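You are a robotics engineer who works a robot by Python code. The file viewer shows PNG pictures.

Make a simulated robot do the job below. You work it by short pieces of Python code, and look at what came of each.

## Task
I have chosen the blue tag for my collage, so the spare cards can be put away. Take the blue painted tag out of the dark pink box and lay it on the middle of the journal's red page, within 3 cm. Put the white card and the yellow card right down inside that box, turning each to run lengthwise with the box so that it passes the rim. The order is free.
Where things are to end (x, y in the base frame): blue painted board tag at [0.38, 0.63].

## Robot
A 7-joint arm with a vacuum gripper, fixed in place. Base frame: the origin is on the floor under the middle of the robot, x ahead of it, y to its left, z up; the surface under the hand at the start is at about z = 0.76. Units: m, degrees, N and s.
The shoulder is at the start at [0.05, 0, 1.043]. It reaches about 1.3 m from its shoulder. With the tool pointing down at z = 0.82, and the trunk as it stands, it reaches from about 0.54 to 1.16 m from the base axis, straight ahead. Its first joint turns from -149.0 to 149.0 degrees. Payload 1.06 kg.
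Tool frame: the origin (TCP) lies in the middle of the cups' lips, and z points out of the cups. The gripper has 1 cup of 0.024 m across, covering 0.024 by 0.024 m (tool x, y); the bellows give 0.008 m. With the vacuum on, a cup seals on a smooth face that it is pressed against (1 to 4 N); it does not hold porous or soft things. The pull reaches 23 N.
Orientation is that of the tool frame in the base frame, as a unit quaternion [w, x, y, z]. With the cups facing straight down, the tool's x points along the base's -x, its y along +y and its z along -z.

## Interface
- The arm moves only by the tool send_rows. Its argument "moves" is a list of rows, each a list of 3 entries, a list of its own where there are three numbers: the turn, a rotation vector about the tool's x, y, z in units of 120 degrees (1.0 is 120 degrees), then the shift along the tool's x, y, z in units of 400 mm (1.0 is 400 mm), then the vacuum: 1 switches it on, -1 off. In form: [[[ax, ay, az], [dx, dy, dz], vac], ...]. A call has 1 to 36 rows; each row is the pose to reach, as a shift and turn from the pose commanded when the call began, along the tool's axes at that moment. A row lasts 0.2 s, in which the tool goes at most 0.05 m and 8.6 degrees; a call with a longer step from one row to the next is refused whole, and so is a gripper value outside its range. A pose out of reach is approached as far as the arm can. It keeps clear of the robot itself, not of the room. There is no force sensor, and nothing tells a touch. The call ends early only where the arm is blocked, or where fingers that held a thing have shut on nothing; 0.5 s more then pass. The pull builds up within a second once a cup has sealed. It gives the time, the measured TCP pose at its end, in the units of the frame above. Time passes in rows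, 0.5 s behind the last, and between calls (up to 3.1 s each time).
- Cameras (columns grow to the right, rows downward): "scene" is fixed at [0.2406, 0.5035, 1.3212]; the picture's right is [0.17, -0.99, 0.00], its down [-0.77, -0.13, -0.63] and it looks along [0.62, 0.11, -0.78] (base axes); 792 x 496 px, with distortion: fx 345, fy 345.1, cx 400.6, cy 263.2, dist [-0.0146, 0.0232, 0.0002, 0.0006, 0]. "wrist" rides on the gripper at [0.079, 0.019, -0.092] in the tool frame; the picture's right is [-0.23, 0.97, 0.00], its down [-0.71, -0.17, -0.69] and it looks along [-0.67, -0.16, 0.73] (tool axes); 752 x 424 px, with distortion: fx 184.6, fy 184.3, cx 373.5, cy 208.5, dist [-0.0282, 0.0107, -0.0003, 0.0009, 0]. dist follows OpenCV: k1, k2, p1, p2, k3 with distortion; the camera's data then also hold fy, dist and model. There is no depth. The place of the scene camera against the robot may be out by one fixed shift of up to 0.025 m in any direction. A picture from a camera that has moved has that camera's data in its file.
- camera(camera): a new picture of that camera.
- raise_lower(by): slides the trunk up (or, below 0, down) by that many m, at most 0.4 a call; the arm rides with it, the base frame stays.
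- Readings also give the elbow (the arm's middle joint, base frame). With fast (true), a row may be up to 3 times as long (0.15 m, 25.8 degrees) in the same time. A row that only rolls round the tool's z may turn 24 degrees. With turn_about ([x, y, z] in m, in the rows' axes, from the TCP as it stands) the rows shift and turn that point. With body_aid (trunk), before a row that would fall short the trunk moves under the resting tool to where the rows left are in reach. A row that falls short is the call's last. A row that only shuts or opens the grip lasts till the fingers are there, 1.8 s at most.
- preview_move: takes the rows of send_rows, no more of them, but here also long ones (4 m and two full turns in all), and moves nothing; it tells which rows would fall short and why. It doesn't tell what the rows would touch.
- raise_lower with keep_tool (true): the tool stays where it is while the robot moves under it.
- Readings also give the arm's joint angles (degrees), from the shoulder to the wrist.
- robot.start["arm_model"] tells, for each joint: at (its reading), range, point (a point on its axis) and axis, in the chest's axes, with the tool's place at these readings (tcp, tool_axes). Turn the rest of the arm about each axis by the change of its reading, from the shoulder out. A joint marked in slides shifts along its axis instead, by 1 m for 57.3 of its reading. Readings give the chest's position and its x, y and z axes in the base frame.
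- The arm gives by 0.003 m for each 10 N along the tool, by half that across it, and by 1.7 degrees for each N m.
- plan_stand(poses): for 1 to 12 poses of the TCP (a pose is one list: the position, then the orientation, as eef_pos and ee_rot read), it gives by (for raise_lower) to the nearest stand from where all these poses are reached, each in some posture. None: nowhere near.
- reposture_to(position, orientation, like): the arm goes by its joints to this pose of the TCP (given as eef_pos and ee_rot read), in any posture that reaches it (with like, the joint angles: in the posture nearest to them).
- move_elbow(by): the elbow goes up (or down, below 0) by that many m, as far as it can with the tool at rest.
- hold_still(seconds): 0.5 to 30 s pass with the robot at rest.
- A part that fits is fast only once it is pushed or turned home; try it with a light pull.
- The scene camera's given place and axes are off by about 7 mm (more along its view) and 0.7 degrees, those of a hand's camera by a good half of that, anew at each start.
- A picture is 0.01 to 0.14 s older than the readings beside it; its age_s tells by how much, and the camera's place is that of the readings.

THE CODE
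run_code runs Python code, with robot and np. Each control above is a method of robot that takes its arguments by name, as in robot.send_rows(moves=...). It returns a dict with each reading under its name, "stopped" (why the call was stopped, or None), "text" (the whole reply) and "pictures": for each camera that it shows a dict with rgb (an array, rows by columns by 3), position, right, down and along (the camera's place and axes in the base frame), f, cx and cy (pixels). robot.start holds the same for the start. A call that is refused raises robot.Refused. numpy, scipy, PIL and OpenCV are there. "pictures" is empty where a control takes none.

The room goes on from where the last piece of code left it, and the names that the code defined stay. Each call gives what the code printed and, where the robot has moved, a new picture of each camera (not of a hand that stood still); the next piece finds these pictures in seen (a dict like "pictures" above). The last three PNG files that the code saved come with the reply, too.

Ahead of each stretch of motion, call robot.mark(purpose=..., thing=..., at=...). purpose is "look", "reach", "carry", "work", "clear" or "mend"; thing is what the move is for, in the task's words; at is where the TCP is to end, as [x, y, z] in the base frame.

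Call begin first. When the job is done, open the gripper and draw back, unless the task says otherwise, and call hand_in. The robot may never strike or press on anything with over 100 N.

Request:
begin()

```text
The code runs in /workdir/runs/start0.
t: 0.0
eef_pos: [0.5744, 0.4465, 1.1244]
ee_rot: [0.0, 0.0, 1.0, 0.0]
joint angles: [-40.5, 111.6, 7.5, 7.5, 0.0, -111.6, 40.4]
elbow: [0.5023, 0.3852, 1.2812]
trunk travel left (down, up): [-0.538, 0.172]
chest position: [0.0, -0.0001, 1.0438]
chest axes: [[1.0, 0.0004, 0.0], [-0.0004, 1.0, -0.0001], [0.0, 0.0001, 1.0]]
at 0 s; pictures: scene, wrist
```

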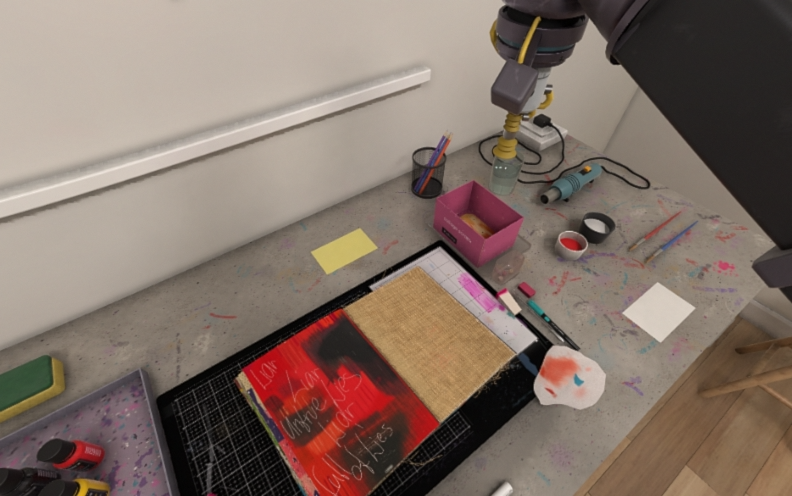

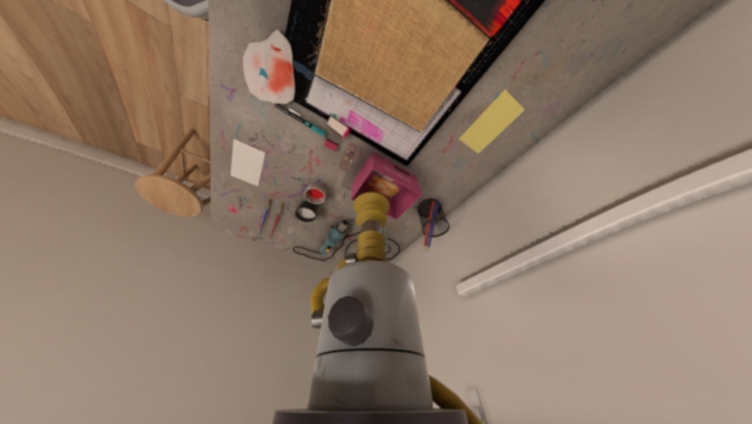

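```python
import cv2, json
from PIL import Image
s=robot.start
for k,v in s.items():
    if k!='pictures': print(k, v)
for c,p in s['pictures'].items():
    print(c,{k:v for k,v in p.items() if k!='rgb'})
def crop(p,x0,y0,x1,y1,sc,name):
    im=Image.fromarray(p['rgb'] if isinstance(p,dict) else p).crop((x0,y0,x1,y1)).resize((int((x1-x0)*sc),int((y1-y0)*sc)),Image.BICUBIC); im.save(name)
S0=s['pictures']['scene'];W0=s['pictures']['wrist']
crop(S0,400,120,620,300,5,'a.png')
crop(W0,200,60,550,280,4,'b.png')
crop(S0,0,0,792,496,2,'c.png')
print([m for m in dir(robot) if not m.startswith('_')])
```

```text
stopped None
text t: 0.0
eef_pos: [0.5744, 0.4465, 1.1244]
ee_rot: [0.0, 0.0, 1.0, 0.0]
joint angles: [-40.5, 111.6, 7.5, 7.5, 0.0, -111.6, 40.4]
elbow: [0.5023, 0.3852, 1.2812]
trunk travel left (down, up): [-0.538, 0.172]
chest position: [0.0, -0.0001, 1.0438]
chest axes: [[1.0, 0.0004, 0.0], [-0.0004, 1.0, -0.0001], [0.0, 0.0001, 1.0]]
t 0.0
eef_pos [0.5744, 0.4465, 1.1244]
ee_rot [0.0, 0.0, 1.0, 0.0]
joint angles [-40.5, 111.6, 7.5, 7.5, 0.0, -111.6, 40.4]
elbow [0.5023, 0.3852, 1.2812]
trunk travel left (down, up) [-0.538, 0.172]
chest position [0.0, -0.0001, 1.0438]
chest axes [[1.0, 0.0004, 0.0], [-0.0004, 1.0, -0.0001], [0.0, 0.0001, 1.0]]
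arm_model {'at': [-40.46, 111.63, 7.49, 7.49, 0.0, -111.64, 40.44], 'range': [[-147.0, 147.0], [38.0, 138.0], [0.0, 18.0], [0.0, 18.0], [-164.0, 164.0], [-115.0, 115.0], [-172.0, 172.0]], 'point': [[0.05, -0.0001, -0.1299], [0.05, -0.0001, 0.0001], [0.397, 0.2959, 0.181], [0.5036, 0.3868, 0.2366], [0.5036, 0.3868, 0.2366], [0.5743, 0.4471, 0.2735], [0.5743, 0.4471, 0.2085]], 'axis': [[0.0, 0.0001, -1.0], [0.649, -0.7608, -0.0001], [0.7072, 0.6032, 0.3688], [0.7072, 0.6032, 0.3688], [0.7072, 0.6032, 0.3688], [0.649, -0.7608, -0.0001], [0.0, 0.0001, -1.0]], 'slides': [False, False, True, True, False, False, False], 'tcp': [0.5743, 0.4471, 0.0805], 'tool_axes': [[-1.0, -0.0004, 0.0], [-0.0004, 1.0, 0.0001], [0.0, 0.0001, -1.0]]}
scene {'position': array([0.2406, 0.5035, 1.3212]), 'right': array([ 0.1715, -0.9852,  0.    ]), 'down': array([-0.7662, -0.1334, -0.6285]), 'along': array([ 0.6192,  0.1078, -0.7778]), 'f': 345.0, 'cx': 400.6, 'cy': 263.2, 'fy': 345.1, 'dist': array([-0.0146,  0.0232,  0.0002,  0.0006,  0.    ]), 'model': 'radial', 'age_s': 0.096}
wrist {'position': array([0.4949, 0.4679, 1.2163]), 'right': array([ 2.334e-01,  9.723e-01, -5.000e-04]), 'down': array([ 0.7074, -0.1695,  0.6862]), 'along': array([ 0.6672, -0.1604, -0.7274]), 'f': 184.6, 'cx': 373.5, 'cy': 208.5, 'fy': 184.3, 'dist': array([-0.0282,  0.0107, -0.0003,  0.0009,  0.    ]), 'model': 'radial', 'age_s': 0.045}
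['Refused', 'start']
at 0 s; pictures: a.png, b.png, c.png
```

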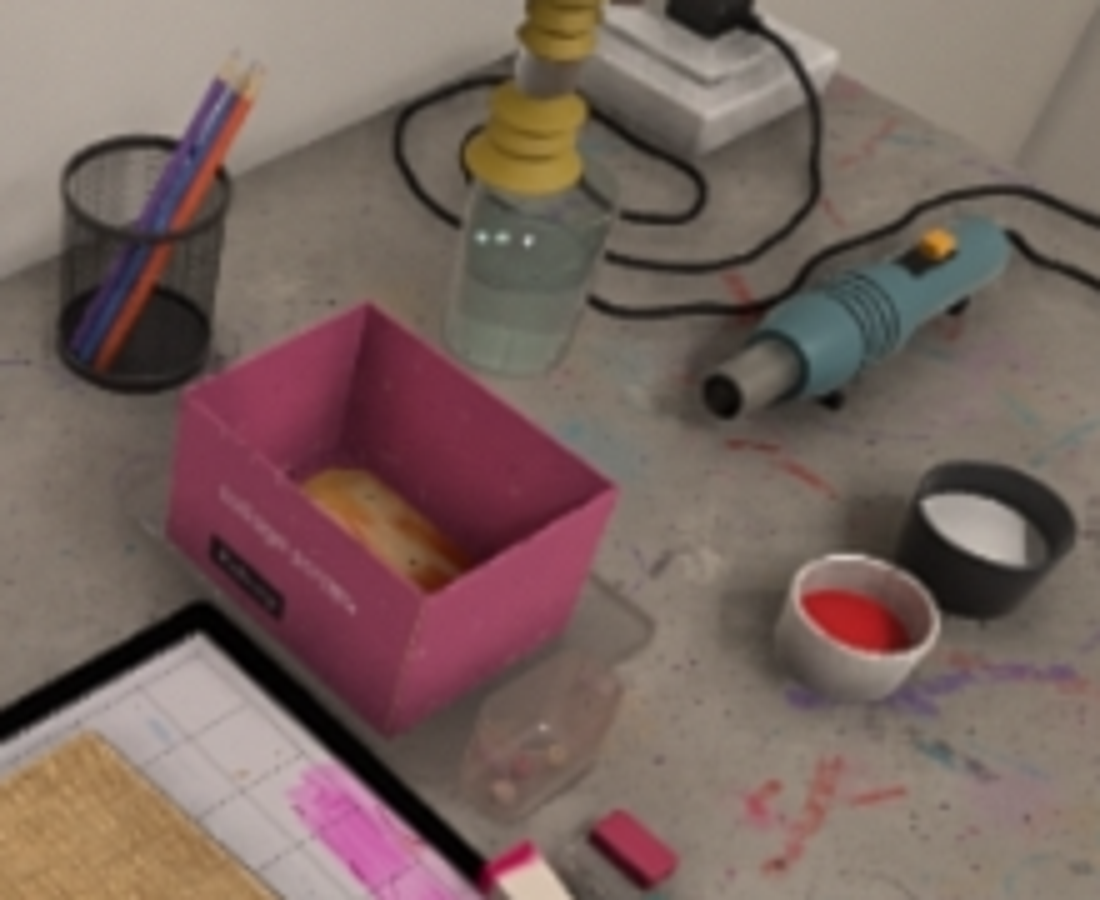

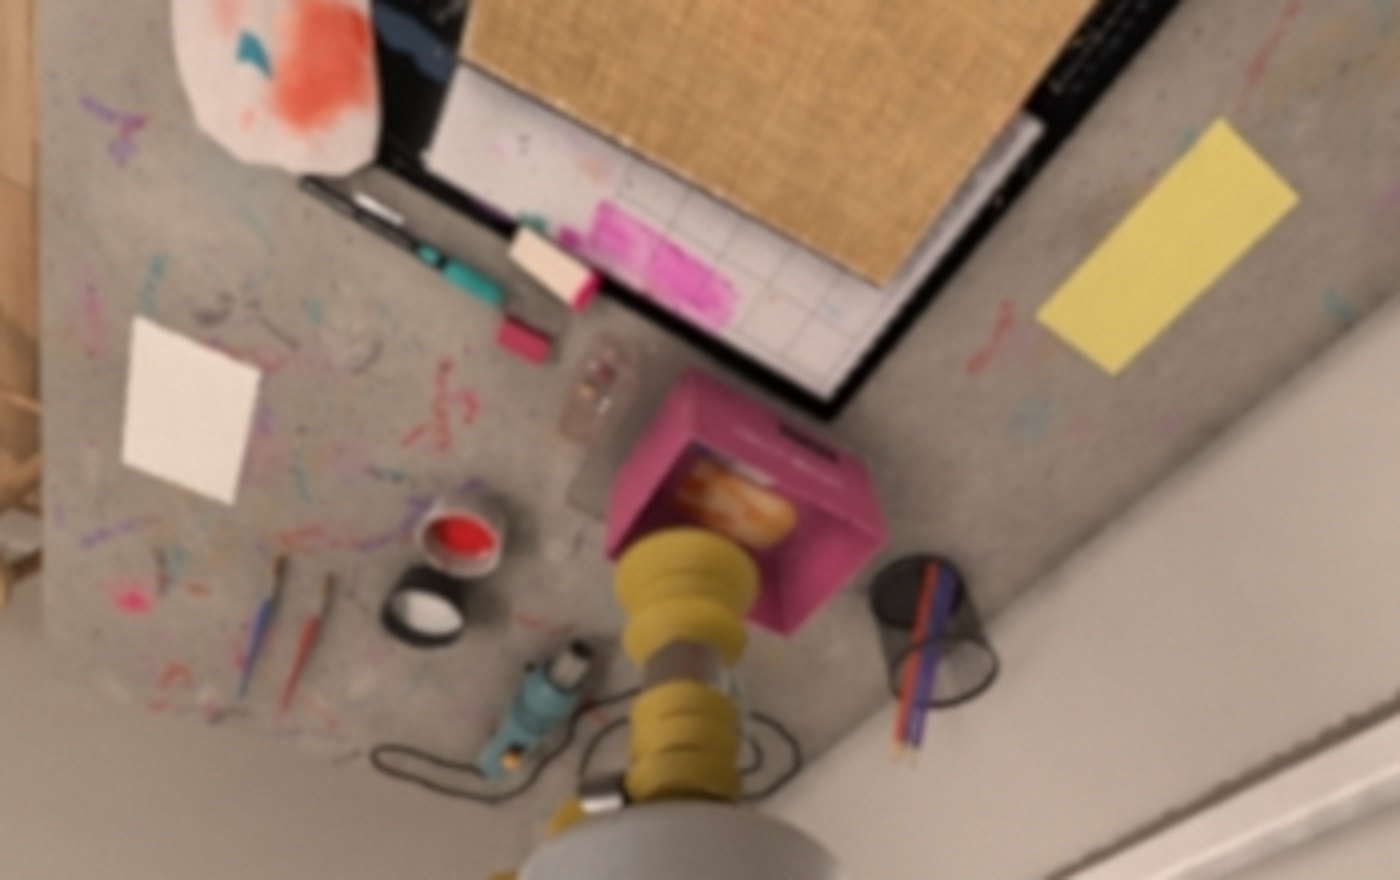

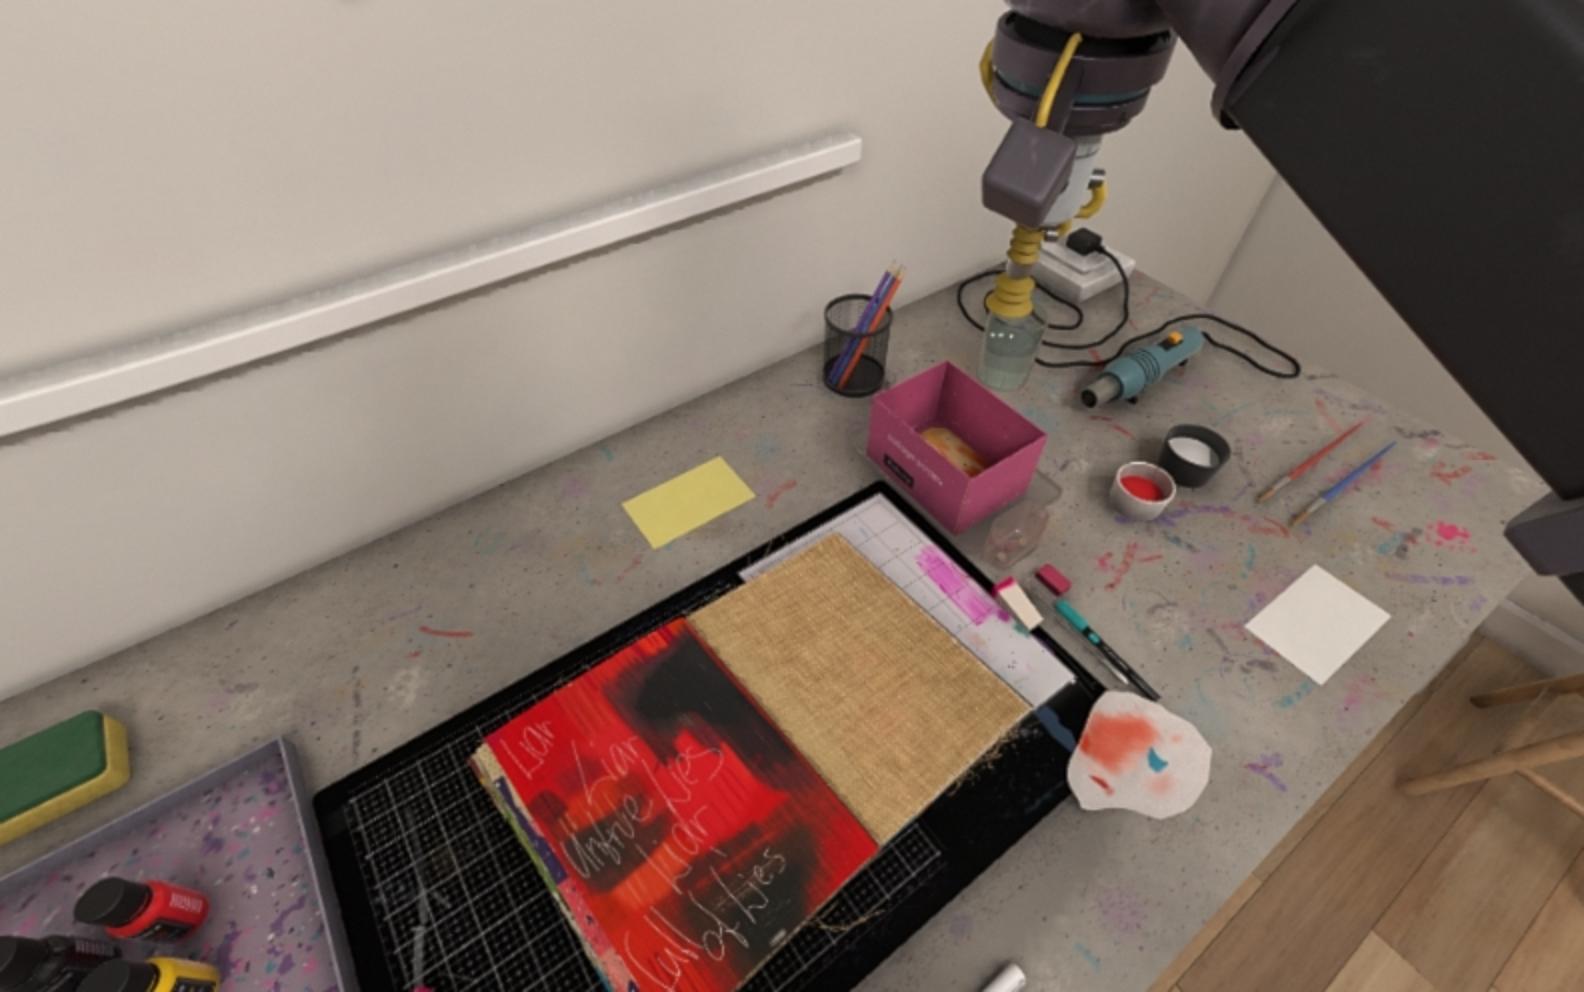

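```python
from scipy.spatial.transform import Rotation as Rot
def Kd(p): return np.array([[p['f'],0,p['cx']],[0,p['fy'],p['cy']],[0,0,1.]]), np.array(p['dist'],float)
def Rm(p): return np.array([p['right'],p['down'],p['along']]).T
def ray(p,uv):
    K,d=Kd(p)
    n=cv2.undistortPointsIter(np.array([[uv]],float),K,d,None,None,(3,100,1e-10))[0,0]
    v=Rm(p)@np.array([n[0],n[1],1]); return np.array(p['position'],float),v/np.linalg.norm(v)
def onz(p,uv,z):
    o,v=ray(p,uv); return o+v*(z-o[2])/v[2]
def proj(p,P):
    K,d=Kd(p); P=np.atleast_2d(P).astype(float)
    Q=(P-p['position'])@Rm(p)
    return cv2.projectPoints(Q,np.zeros(3),np.zeros(3),K,d)[0][:,0]
def tri(obs):
    A=np.zeros((3,3));b=np.zeros(3);rs=[]
    for p,uv in obs:
        o,v=ray(p,uv);M=np.eye(3)-np.outer(v,v);A+=M;b+=M@o;rs.append((o,M))
    X=np.linalg.solve(A,b)
    return X,[np.linalg.norm(M@(X-o)) for o,M in rs]
np.set_printoptions(precision=4,suppress=True)
a=lambda x,y:(400+x/5-.5,120+y/5-.5)
b=lambda x,y:(200+x/4-.5,60+y/4-.5)
c=lambda x,y:(x/2-.5,y/2-.5)
pairs={'y1':(c(622,505),b(1222,118)),'y2':(c(721,457),b(1113,376)),'y3':(c(755,494),b(1036,317)),'y4':(c(654,548),b(1222,118)),
'y1b':(c(622,505),b(1300,199)),
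'w1':(c(1245,625),b(261,372)),'w2':(c(1316,565),b(232,505)),'w3':(c(1390,617),b(122,460)),'w4':(c(1321,684),b(137,316)),
'rimNL':(a(186,395),b(886,535)),'rimFL':(a(369,303),b(787,635)),'rimFR':(a(617,487),b(607,553)),'rimNR':(a(425,598),b(690,440)),'botNR':(a(392,738),b(688,370)),'botNL':(a(165,530),b(855,455)),
'burlap':(c(836,532),b(882,287)),'burlap2':(c(1033,708),b(463,60)),'mat':(c(882,481),b(832,420))}
for k,(u,v) in pairs.items():
    X,r=tri([(S0,u),(W0,v)]);print(k,X,np.round(r,4),onz(S0,u,.76),onz(W0,v,.76))
```

```text
y1 [0.6291 0.7223 0.8125] [0.0269 0.0269] [0.6846 0.7775 0.76  ] [0.6381 0.7208 0.76  ]
y2 [0.8008 0.6995 0.7303] [0.0006 0.0006] [0.7731 0.6902 0.76  ] [0.7817 0.6848 0.76  ]
y3 [0.74   0.6419 0.7398] [0.003 0.003] [0.7246 0.6399 0.76  ] [0.7282 0.6317 0.76  ]
y4 [0.6429 0.7296 0.747 ] [0.0014 0.0014] [0.6347 0.7259 0.76  ] [0.6381 0.7208 0.76  ]
y1b [0.6991 0.7864 0.7415] [0.0002 0.0002] [0.6846 0.7775 0.76  ] [0.6911 0.7738 0.76  ]
w1 [0.6393 0.1502 0.7713] [0.0072 0.0072] [0.6427 0.1514 0.76  ] [0.6461 0.1331 0.76  ]
w2 [0.7234 0.0672 0.7744] [0.0086 0.0086] [0.728  0.0662 0.76  ] [0.7367 0.0426 0.76  ]
w3 [0.6689 0.0213 0.7786] [0.0089 0.0089] [0.6755 0.0163 0.76  ] [ 0.6818 -0.0105  0.76  ]
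w4 [0.5882 0.0993 0.7719] [0.0075 0.0075] [0.5909 0.0996 0.76  ] [0.5936 0.0797 0.76  ]
rimNL [0.8396 0.5239 0.8136] [0.0026 0.0026] [0.9047 0.5288 0.76  ] [0.8839 0.5285 0.76  ]
rimFL [0.9333 0.4429 0.8041] [0.0046 0.0046] [0.9934 0.4427 0.76  ] [0.9791 0.4352 0.76  ]
rimFR [0.7845 0.343  0.8419] [0.0055 0.0055] [0.8744 0.3223 0.76  ] [0.8503 0.3087 0.76  ]
rimNR [0.7283 0.4139 0.8208] [0.006 0.006] [0.787  0.4098 0.76  ] [0.7644 0.3987 0.76  ]
botNR [0.7229 0.4128 0.7381] [0.0055 0.0055] [0.7046 0.4216 0.76  ] [0.7124 0.41   0.76  ]
botNL [0.8064 0.5198 0.7601] [0.0086 0.0086] [0.8094 0.5282 0.76  ] [0.8041 0.5113 0.76  ]
burlap [0.6905 0.5427 0.7544] [0.0034 0.0034] [0.6873 0.5456 0.76  ] [0.6871 0.5384 0.76  ]
burlap2 [0.5205 0.3473 0.7686] [0.0053 0.0053] [0.524  0.3504 0.76  ] [0.5212 0.3394 0.76  ]
mat [0.7842 0.5027 0.741 ] [0.0031 0.0031] [0.7675 0.5057 0.76  ] [0.7718 0.4984 0.76  ]
at 0 s; pictures: none, as the robot has not moved
```

```python
crop(S0,460,0,620,180,6,'a.png')
from PIL import ImageDraw
im=Image.open('a.png');d=ImageDraw.Draw(im)
T=np.array(s['eef_pos'])
for h in np.arange(0,.2,.02):
    u=proj(S0,T+[0,0,h])[0];x,y=(u[0]+.5-460)*6,(u[1]+.5)*6;d.ellipse([x-3,y-3,x+3,y+3],fill='red');d.text((x+6,y),'%.2f'%h,fill='cyan')
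u=proj(S0,W0['position'])[0];x,y=(u[0]+.5-460)*6,(u[1]+.5)*6;d.ellipse([x-3,y-3,x+3,y+3],fill='lime')
im.save('a.png')
crop(W0,340,140,440,230,10,'b.png')
for uv in [(0,700),(400,528),(800,352)]: print('wall',onz(S0,c(*uv),.76))
for uv in [(484,739),(686,616),(881,847),(620,992),(740,985)]: print('red',onz(S0,c(*uv),.775))
print(proj(S0,[.38,.63,.775])*2, proj(W0,T))
```

```text
wall [0.3831 1.2247 0.76  ]
wall [0.6143 0.9966 0.76  ]
wall [0.9795 0.6351 0.76  ]
red [0.4118 0.7975 0.775 ]
red [0.5535 0.6668 0.775 ]
red [0.3854 0.4695 0.775 ]
red [0.2667 0.6302 0.775 ]
red [0.284  0.5531 0.775 ]
[[669.1385 814.6404]] [[370.1982 203.7236]]
at 0 s; pictures: a.png, b.png
```

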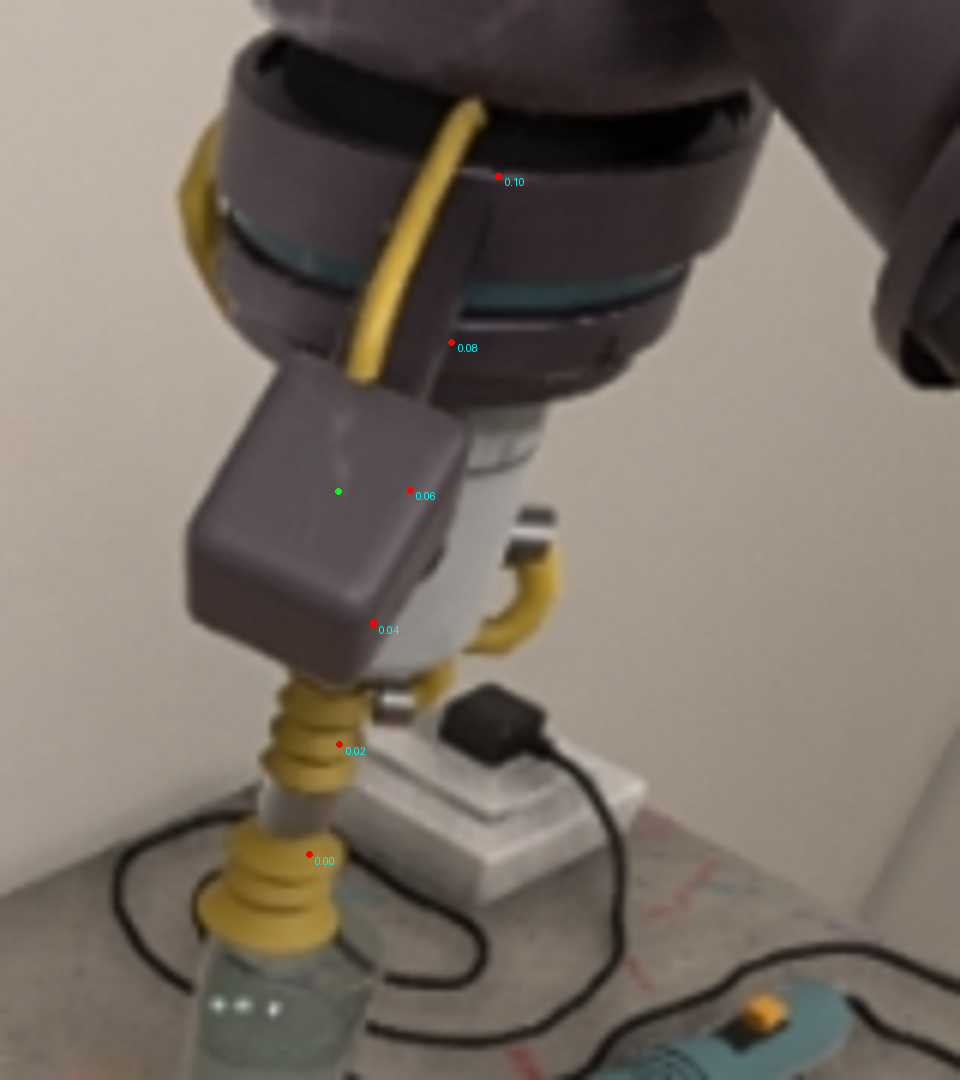

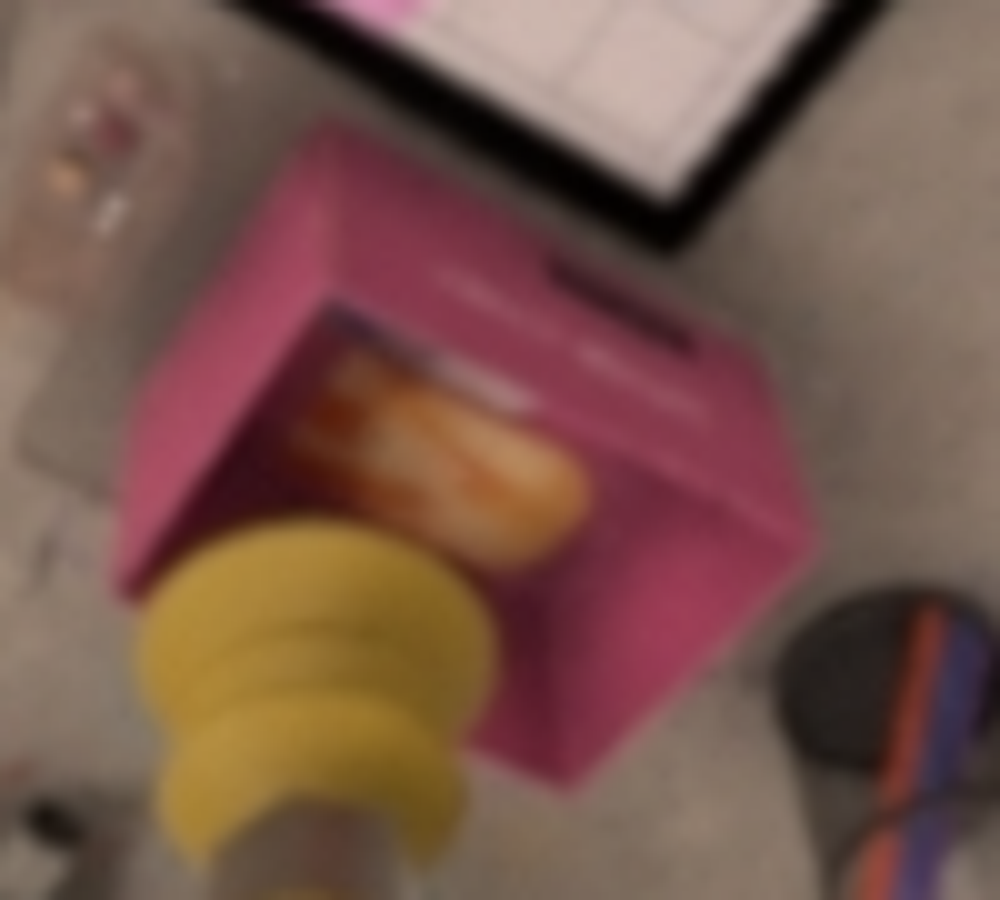

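```python
R0=Rot.from_quat([0,1,0,0])  # xyzw
def Ry(psi): return Rot.from_euler('z',psi,degrees=True)*R0
cmd={'p':np.array(s['eef_pos'],float),'psi':0.0}
def q2R(q): return Rot.from_quat([q[1],q[2],q[3],q[0]])
def mkrows(poses,vac):
    Rc=Ry(cmd['psi']);rows=[]
    for i,(p,psi) in enumerate(poses):
        d=Rc.inv().apply(np.array(p)-cmd['p'])/.4
        v=vac[i] if hasattr(vac,'__len__') else vac
        rows.append([[0,0,float(-(psi-cmd['psi'])/120)],[float(x) for x in d],v])
    return rows
def prof(n,ramp=.3):
    t=np.linspace(0,1,1001);v=np.minimum(1,np.minimum(t,1-t)/ramp);v=np.sin(v*np.pi/2)**1.5
    S=np.cumsum(v);S=(S-S[0])/(S[-1]-S[0]);return np.interp(np.arange(1,n+1)/n,t,S)
def timed(P,PS,vmax=.042,wmax=7.8,slow=None):
    P=np.array(P);PS=np.array(PS)
    dl=np.linalg.norm(np.diff(P,axis=0),axis=1)
    vm=vmax if slow is None else np.array([slow(x) for x in P[1:]])
    cst=np.maximum(dl/vm,np.abs(np.diff(PS))/wmax)+1e-9;C=np.r_[0,np.cumsum(cst)]
    n=max(2,int(np.ceil(C[-1])))
    while True:
        u=prof(n,min(.5,2.5/n))*C[-1]
        if np.max(np.diff(np.r_[0,u]))<=1.0:break
        n+=1
    return [(np.array([np.interp(x,C,P[:,k]) for k in range(3)]),float(np.interp(x,C,PS))) for x in u]
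def line(p,psi,**k):
    t=np.linspace(0,1,200)[:,None]
    return timed(cmd['p']*(1-t)+np.array(p)*t,cmd['psi']+(psi-cmd['psi'])*t[:,0],**k)
log=[]
def go(poses,vac):
    r=robot.send_rows(moves=mkrows(poses,vac))
    cmd['p']=np.array(poses[-1][0],float);cmd['psi']=poses[-1][1]
    e=(q2R(r['ee_rot'])*Ry(cmd['psi']).inv()).as_rotvec(degrees=True)
    print('rows',len(poses),'stopped',r['stopped'],'pos',r['eef_pos'],'err',np.array(r['eef_pos'])-cmd['p'],'roterr',e,'q',r['joint angles'],'chest',r['chest position'],'t',r['t'])
    log.append(r);return r
views={'W0':(W0,s),}
ps=line([.787,.436,.895],58)
print(len(ps),robot.preview_move(moves=mkrows(ps,-1))['text'])
def quat(psi): q=Ry(psi).as_quat();return [q[3],q[0],q[1],q[2]]
print(robot.plan_stand(poses=[[.787,.436,.75]+quat(58),[.38,.63,.76]+quat(58),[.71,.71,.75]+quat(-32),[.66,.08,.75]+quat(-32)])['text'])
```

```text
10 every row is in reach
by: 0.0
at 0 s; pictures: scene, wrist
```

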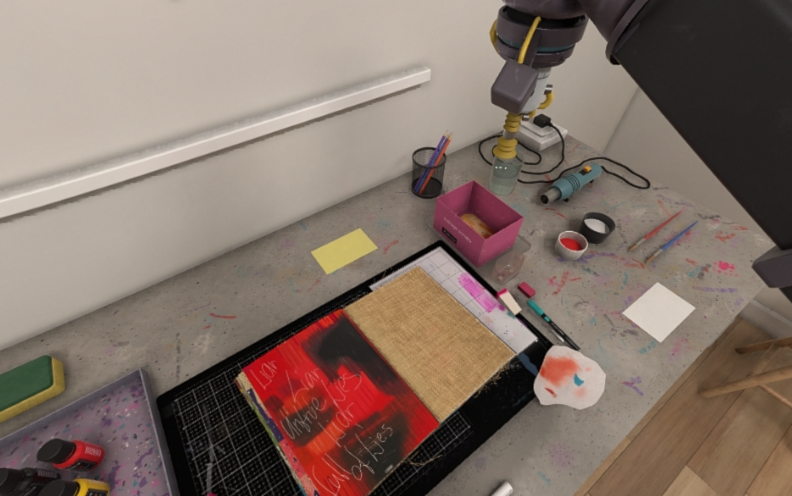

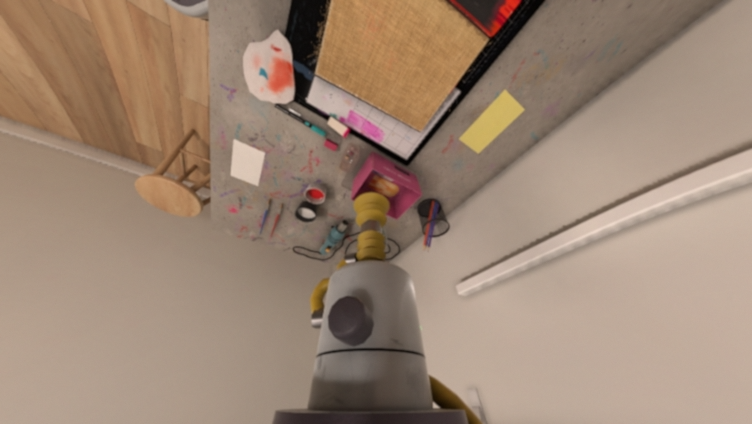

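```python
robot.mark(purpose='reach',thing='blue painted tag',at=[.787,.436,.76])
r=go(ps,-1)
print(r.keys(), r['pictures'].keys())
def snap(cam,n=4):
    rs=[robot.camera(camera=cam) for _ in range(n)]
    p=dict(rs[-1]['pictures'][cam]);p['rgb']=np.mean([x['pictures'][cam]['rgb'].astype(float) for x in rs],0).round().astype(np.uint8)
    return p,rs[-1]
W1,r1=snap('wrist');S1,_=snap('scene');print(r1['text'])
print({k:v for k,v in W1.items() if k!='rgb'})
crop(W1,270,40,480,250,5,'a.png');crop(W1,0,0,752,424,2,'b.png');crop(S1,400,60,620,300,4,'c.png')
```

```text
rows 10 stopped None pos [0.7861, 0.4379, 0.8953] err [-0.0009  0.0019  0.0003] roterr [-0.0109  0.2559 -0.002 ] q [-30.7, 93.0, 10.8, 10.8, 0.1, -93.1, -27.3] chest [0.0, -0.0001, 1.0438] t 2.5
dict_keys(['stopped', 'text', 't', 'eef_pos', 'ee_rot', 'joint angles', 'elbow', "joints allow a turn about the tool's z of", 'trunk travel left (down, up)', 'chest position', 'chest axes', 'pictures']) dict_keys([])
taken
{'position': array([0.7284, 0.3813, 0.9874]), 'right': array([-0.6995,  0.7146,  0.0024]), 'down': array([0.5236, 0.5102, 0.6823]), 'along': array([ 0.4863,  0.4786, -0.731 ]), 'f': 184.6, 'cx': 373.5, 'cy': 208.5, 'fy': 184.3, 'dist': array([-0.0282,  0.0107, -0.0003,  0.0009,  0.    ]), 'model': 'radial', 'age_s': 0.04}
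at 2 s; pictures: scene, wrist, a.png, b.png, c.png
```

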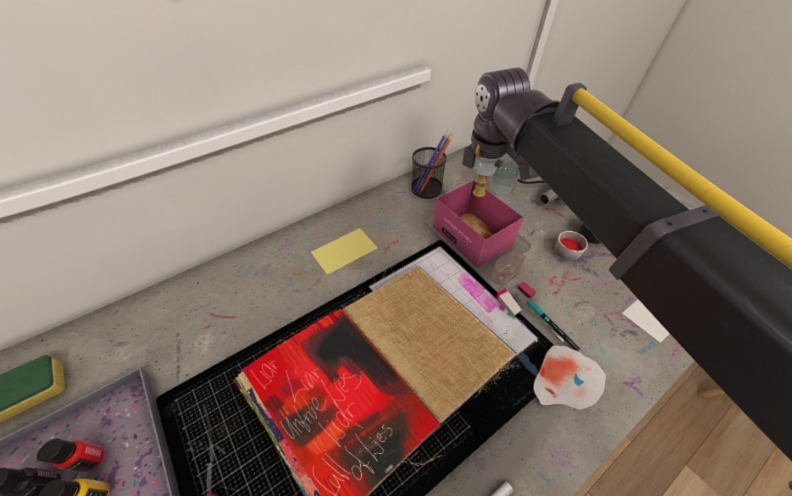

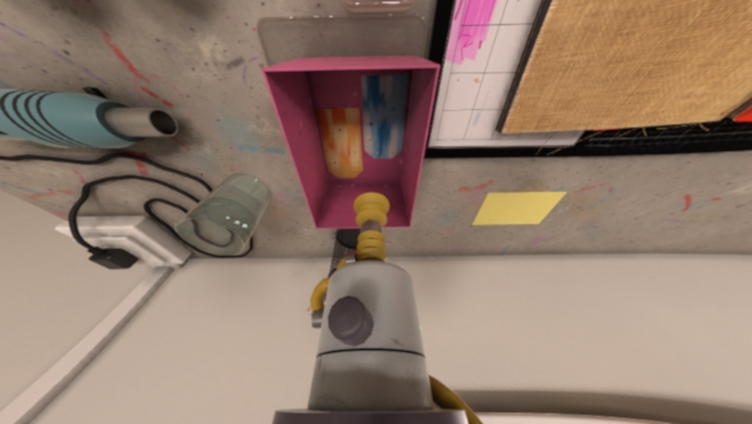

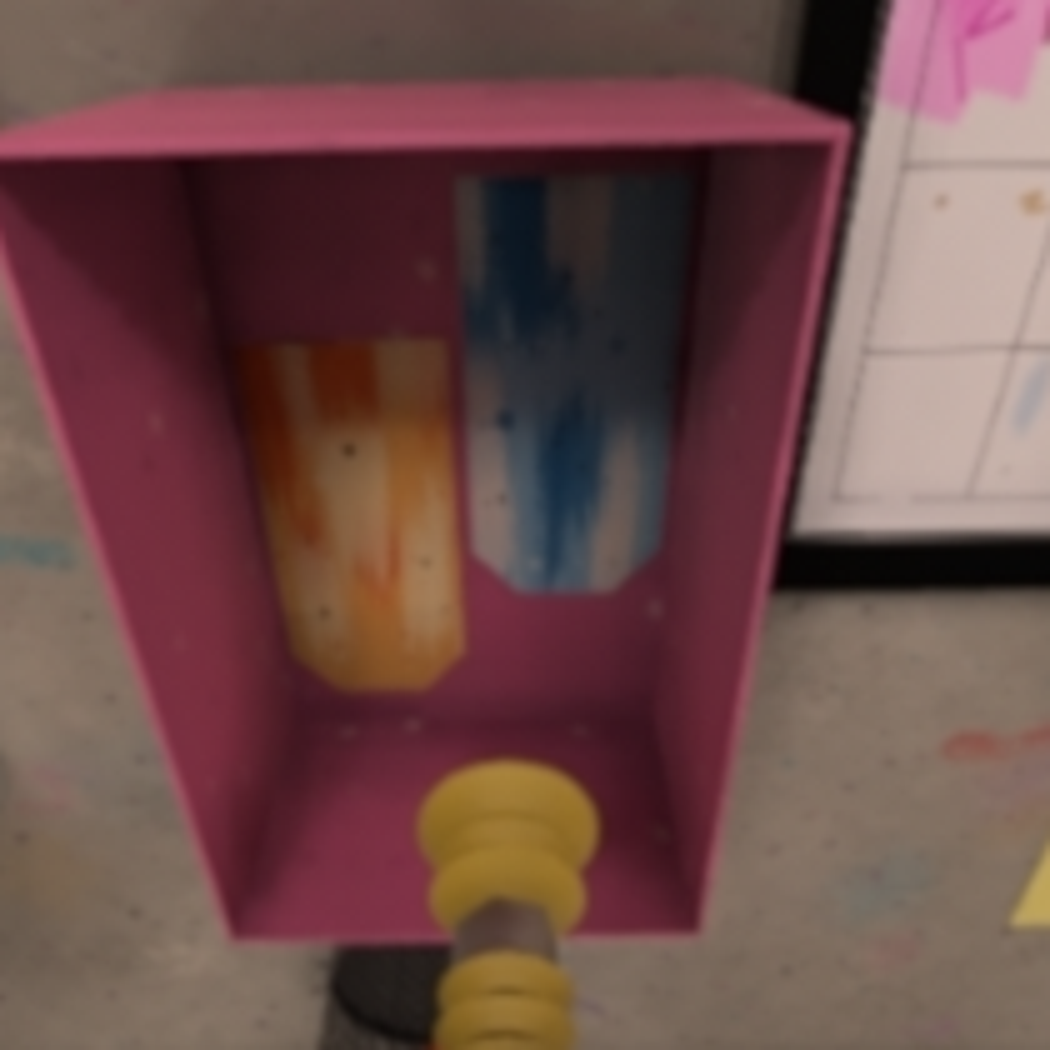

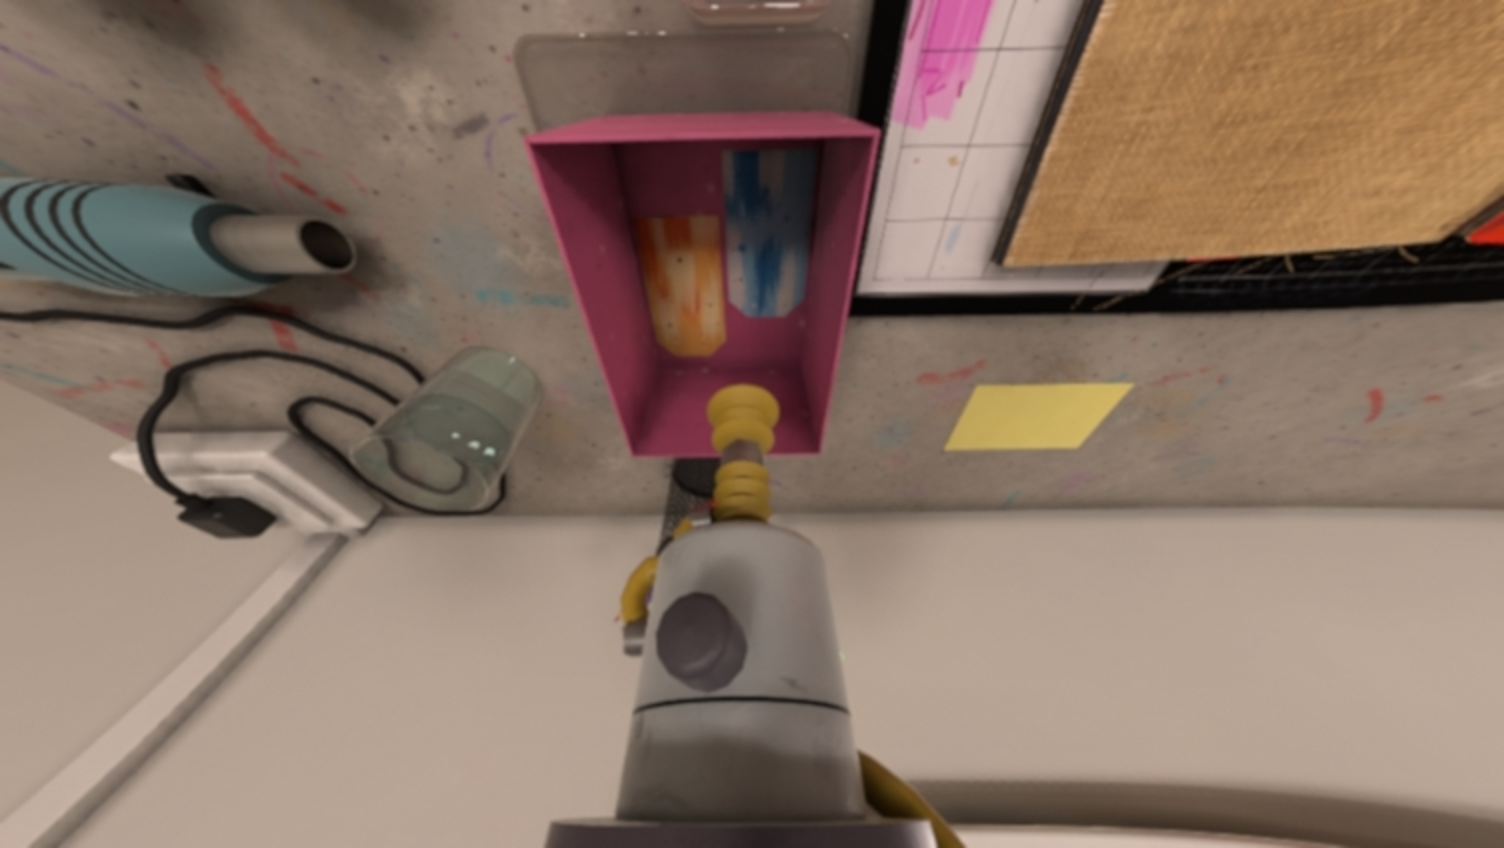

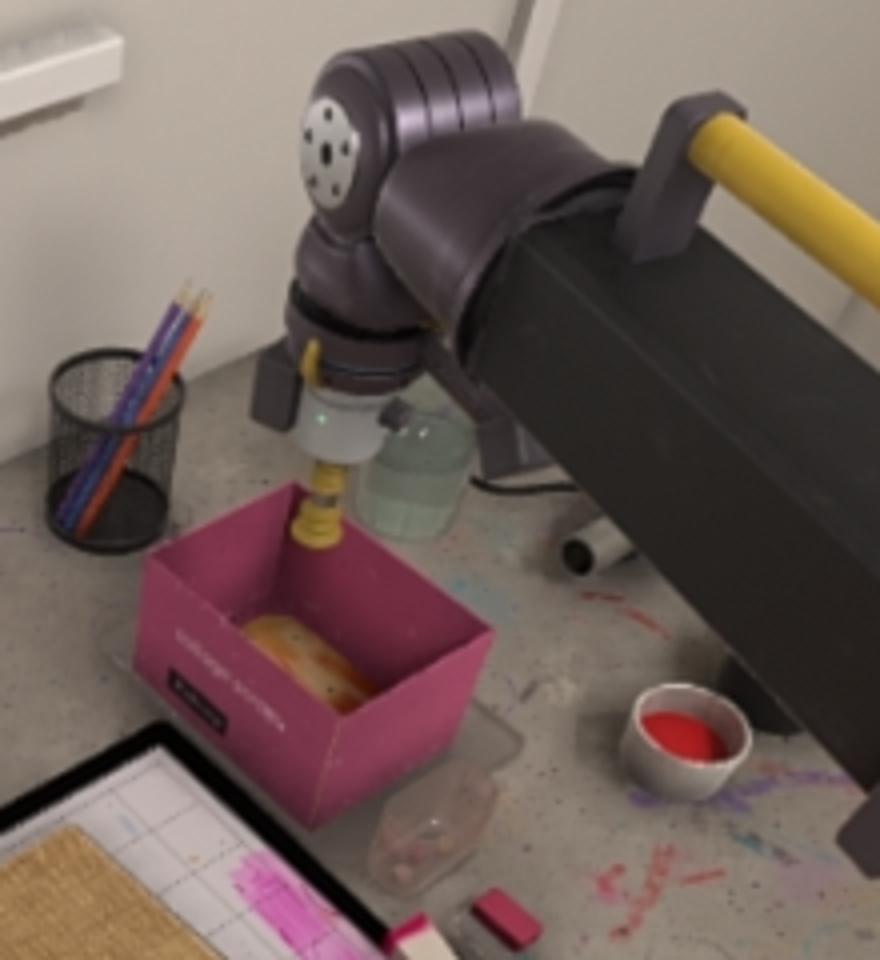

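```python
print(log[-1]['text'])
def rect(p,x0,x1,y0,y1,z,res=.001):
    xs=np.arange(x0,x1,res);ys=np.arange(y1,y0,-res)
    X,Y=np.meshgrid(xs,ys);P=np.c_[X.ravel(),Y.ravel(),np.full(X.size,z)]
    uv=fproj(p,P).astype(np.float32)
    return cv2.remap(p['rgb'],uv[:,0].reshape(X.shape),uv[:,1].reshape(X.shape),cv2.INTER_CUBIC)
def fproj(p,P):
    Q=(np.atleast_2d(P)-p['position'])@Rm(p);z=np.maximum(Q[:,2],1e-3);x=Q[:,0]/z;y=Q[:,1]/z
    k1,k2,p1,p2,k3=p['dist'];r2=x*x+y*y;g=1+k1*r2+k2*r2*r2
    return np.c_[p['f']*(x*g+2*p1*x*y+p2*(r2+2*x*x))+p['cx'],p['fy']*(y*g+p1*(r2+2*y*y)+2*p2*x*y)+p['cy']].clip(-1e4,1e4)
ims=[rect(p,.5,1.1,0,1.0,.752) for p in (S0,W0,W1)]
Image.fromarray(np.hstack(ims)).save('a.png')
crop(S1,425,170,535,275,10,'b.png')
crop(W1,255,45,455,240,6,'c.png')
```

```text
t: 2.5
eef_pos: [0.7861, 0.4379, 0.8953]
ee_rot: [-0.002, -0.485, 0.875, 0.001]
joint angles: [-30.7, 93.0, 10.8, 10.8, 0.1, -93.1, -27.3]
elbow: [0.6979, 0.3888, 1.083]
joints allow a turn about the tool's z of: [200.0, -140.0]
trunk travel left (down, up): [-0.538, 0.172]
chest position: [0.0, -0.0001, 1.0438]
chest axes: [[1.0, 0.0, 0.0], [0.0, 1.0, -0.0001], [0.0, 0.0001, 1.0]]
at 2 s; pictures: a.png, b.png, c.png
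```

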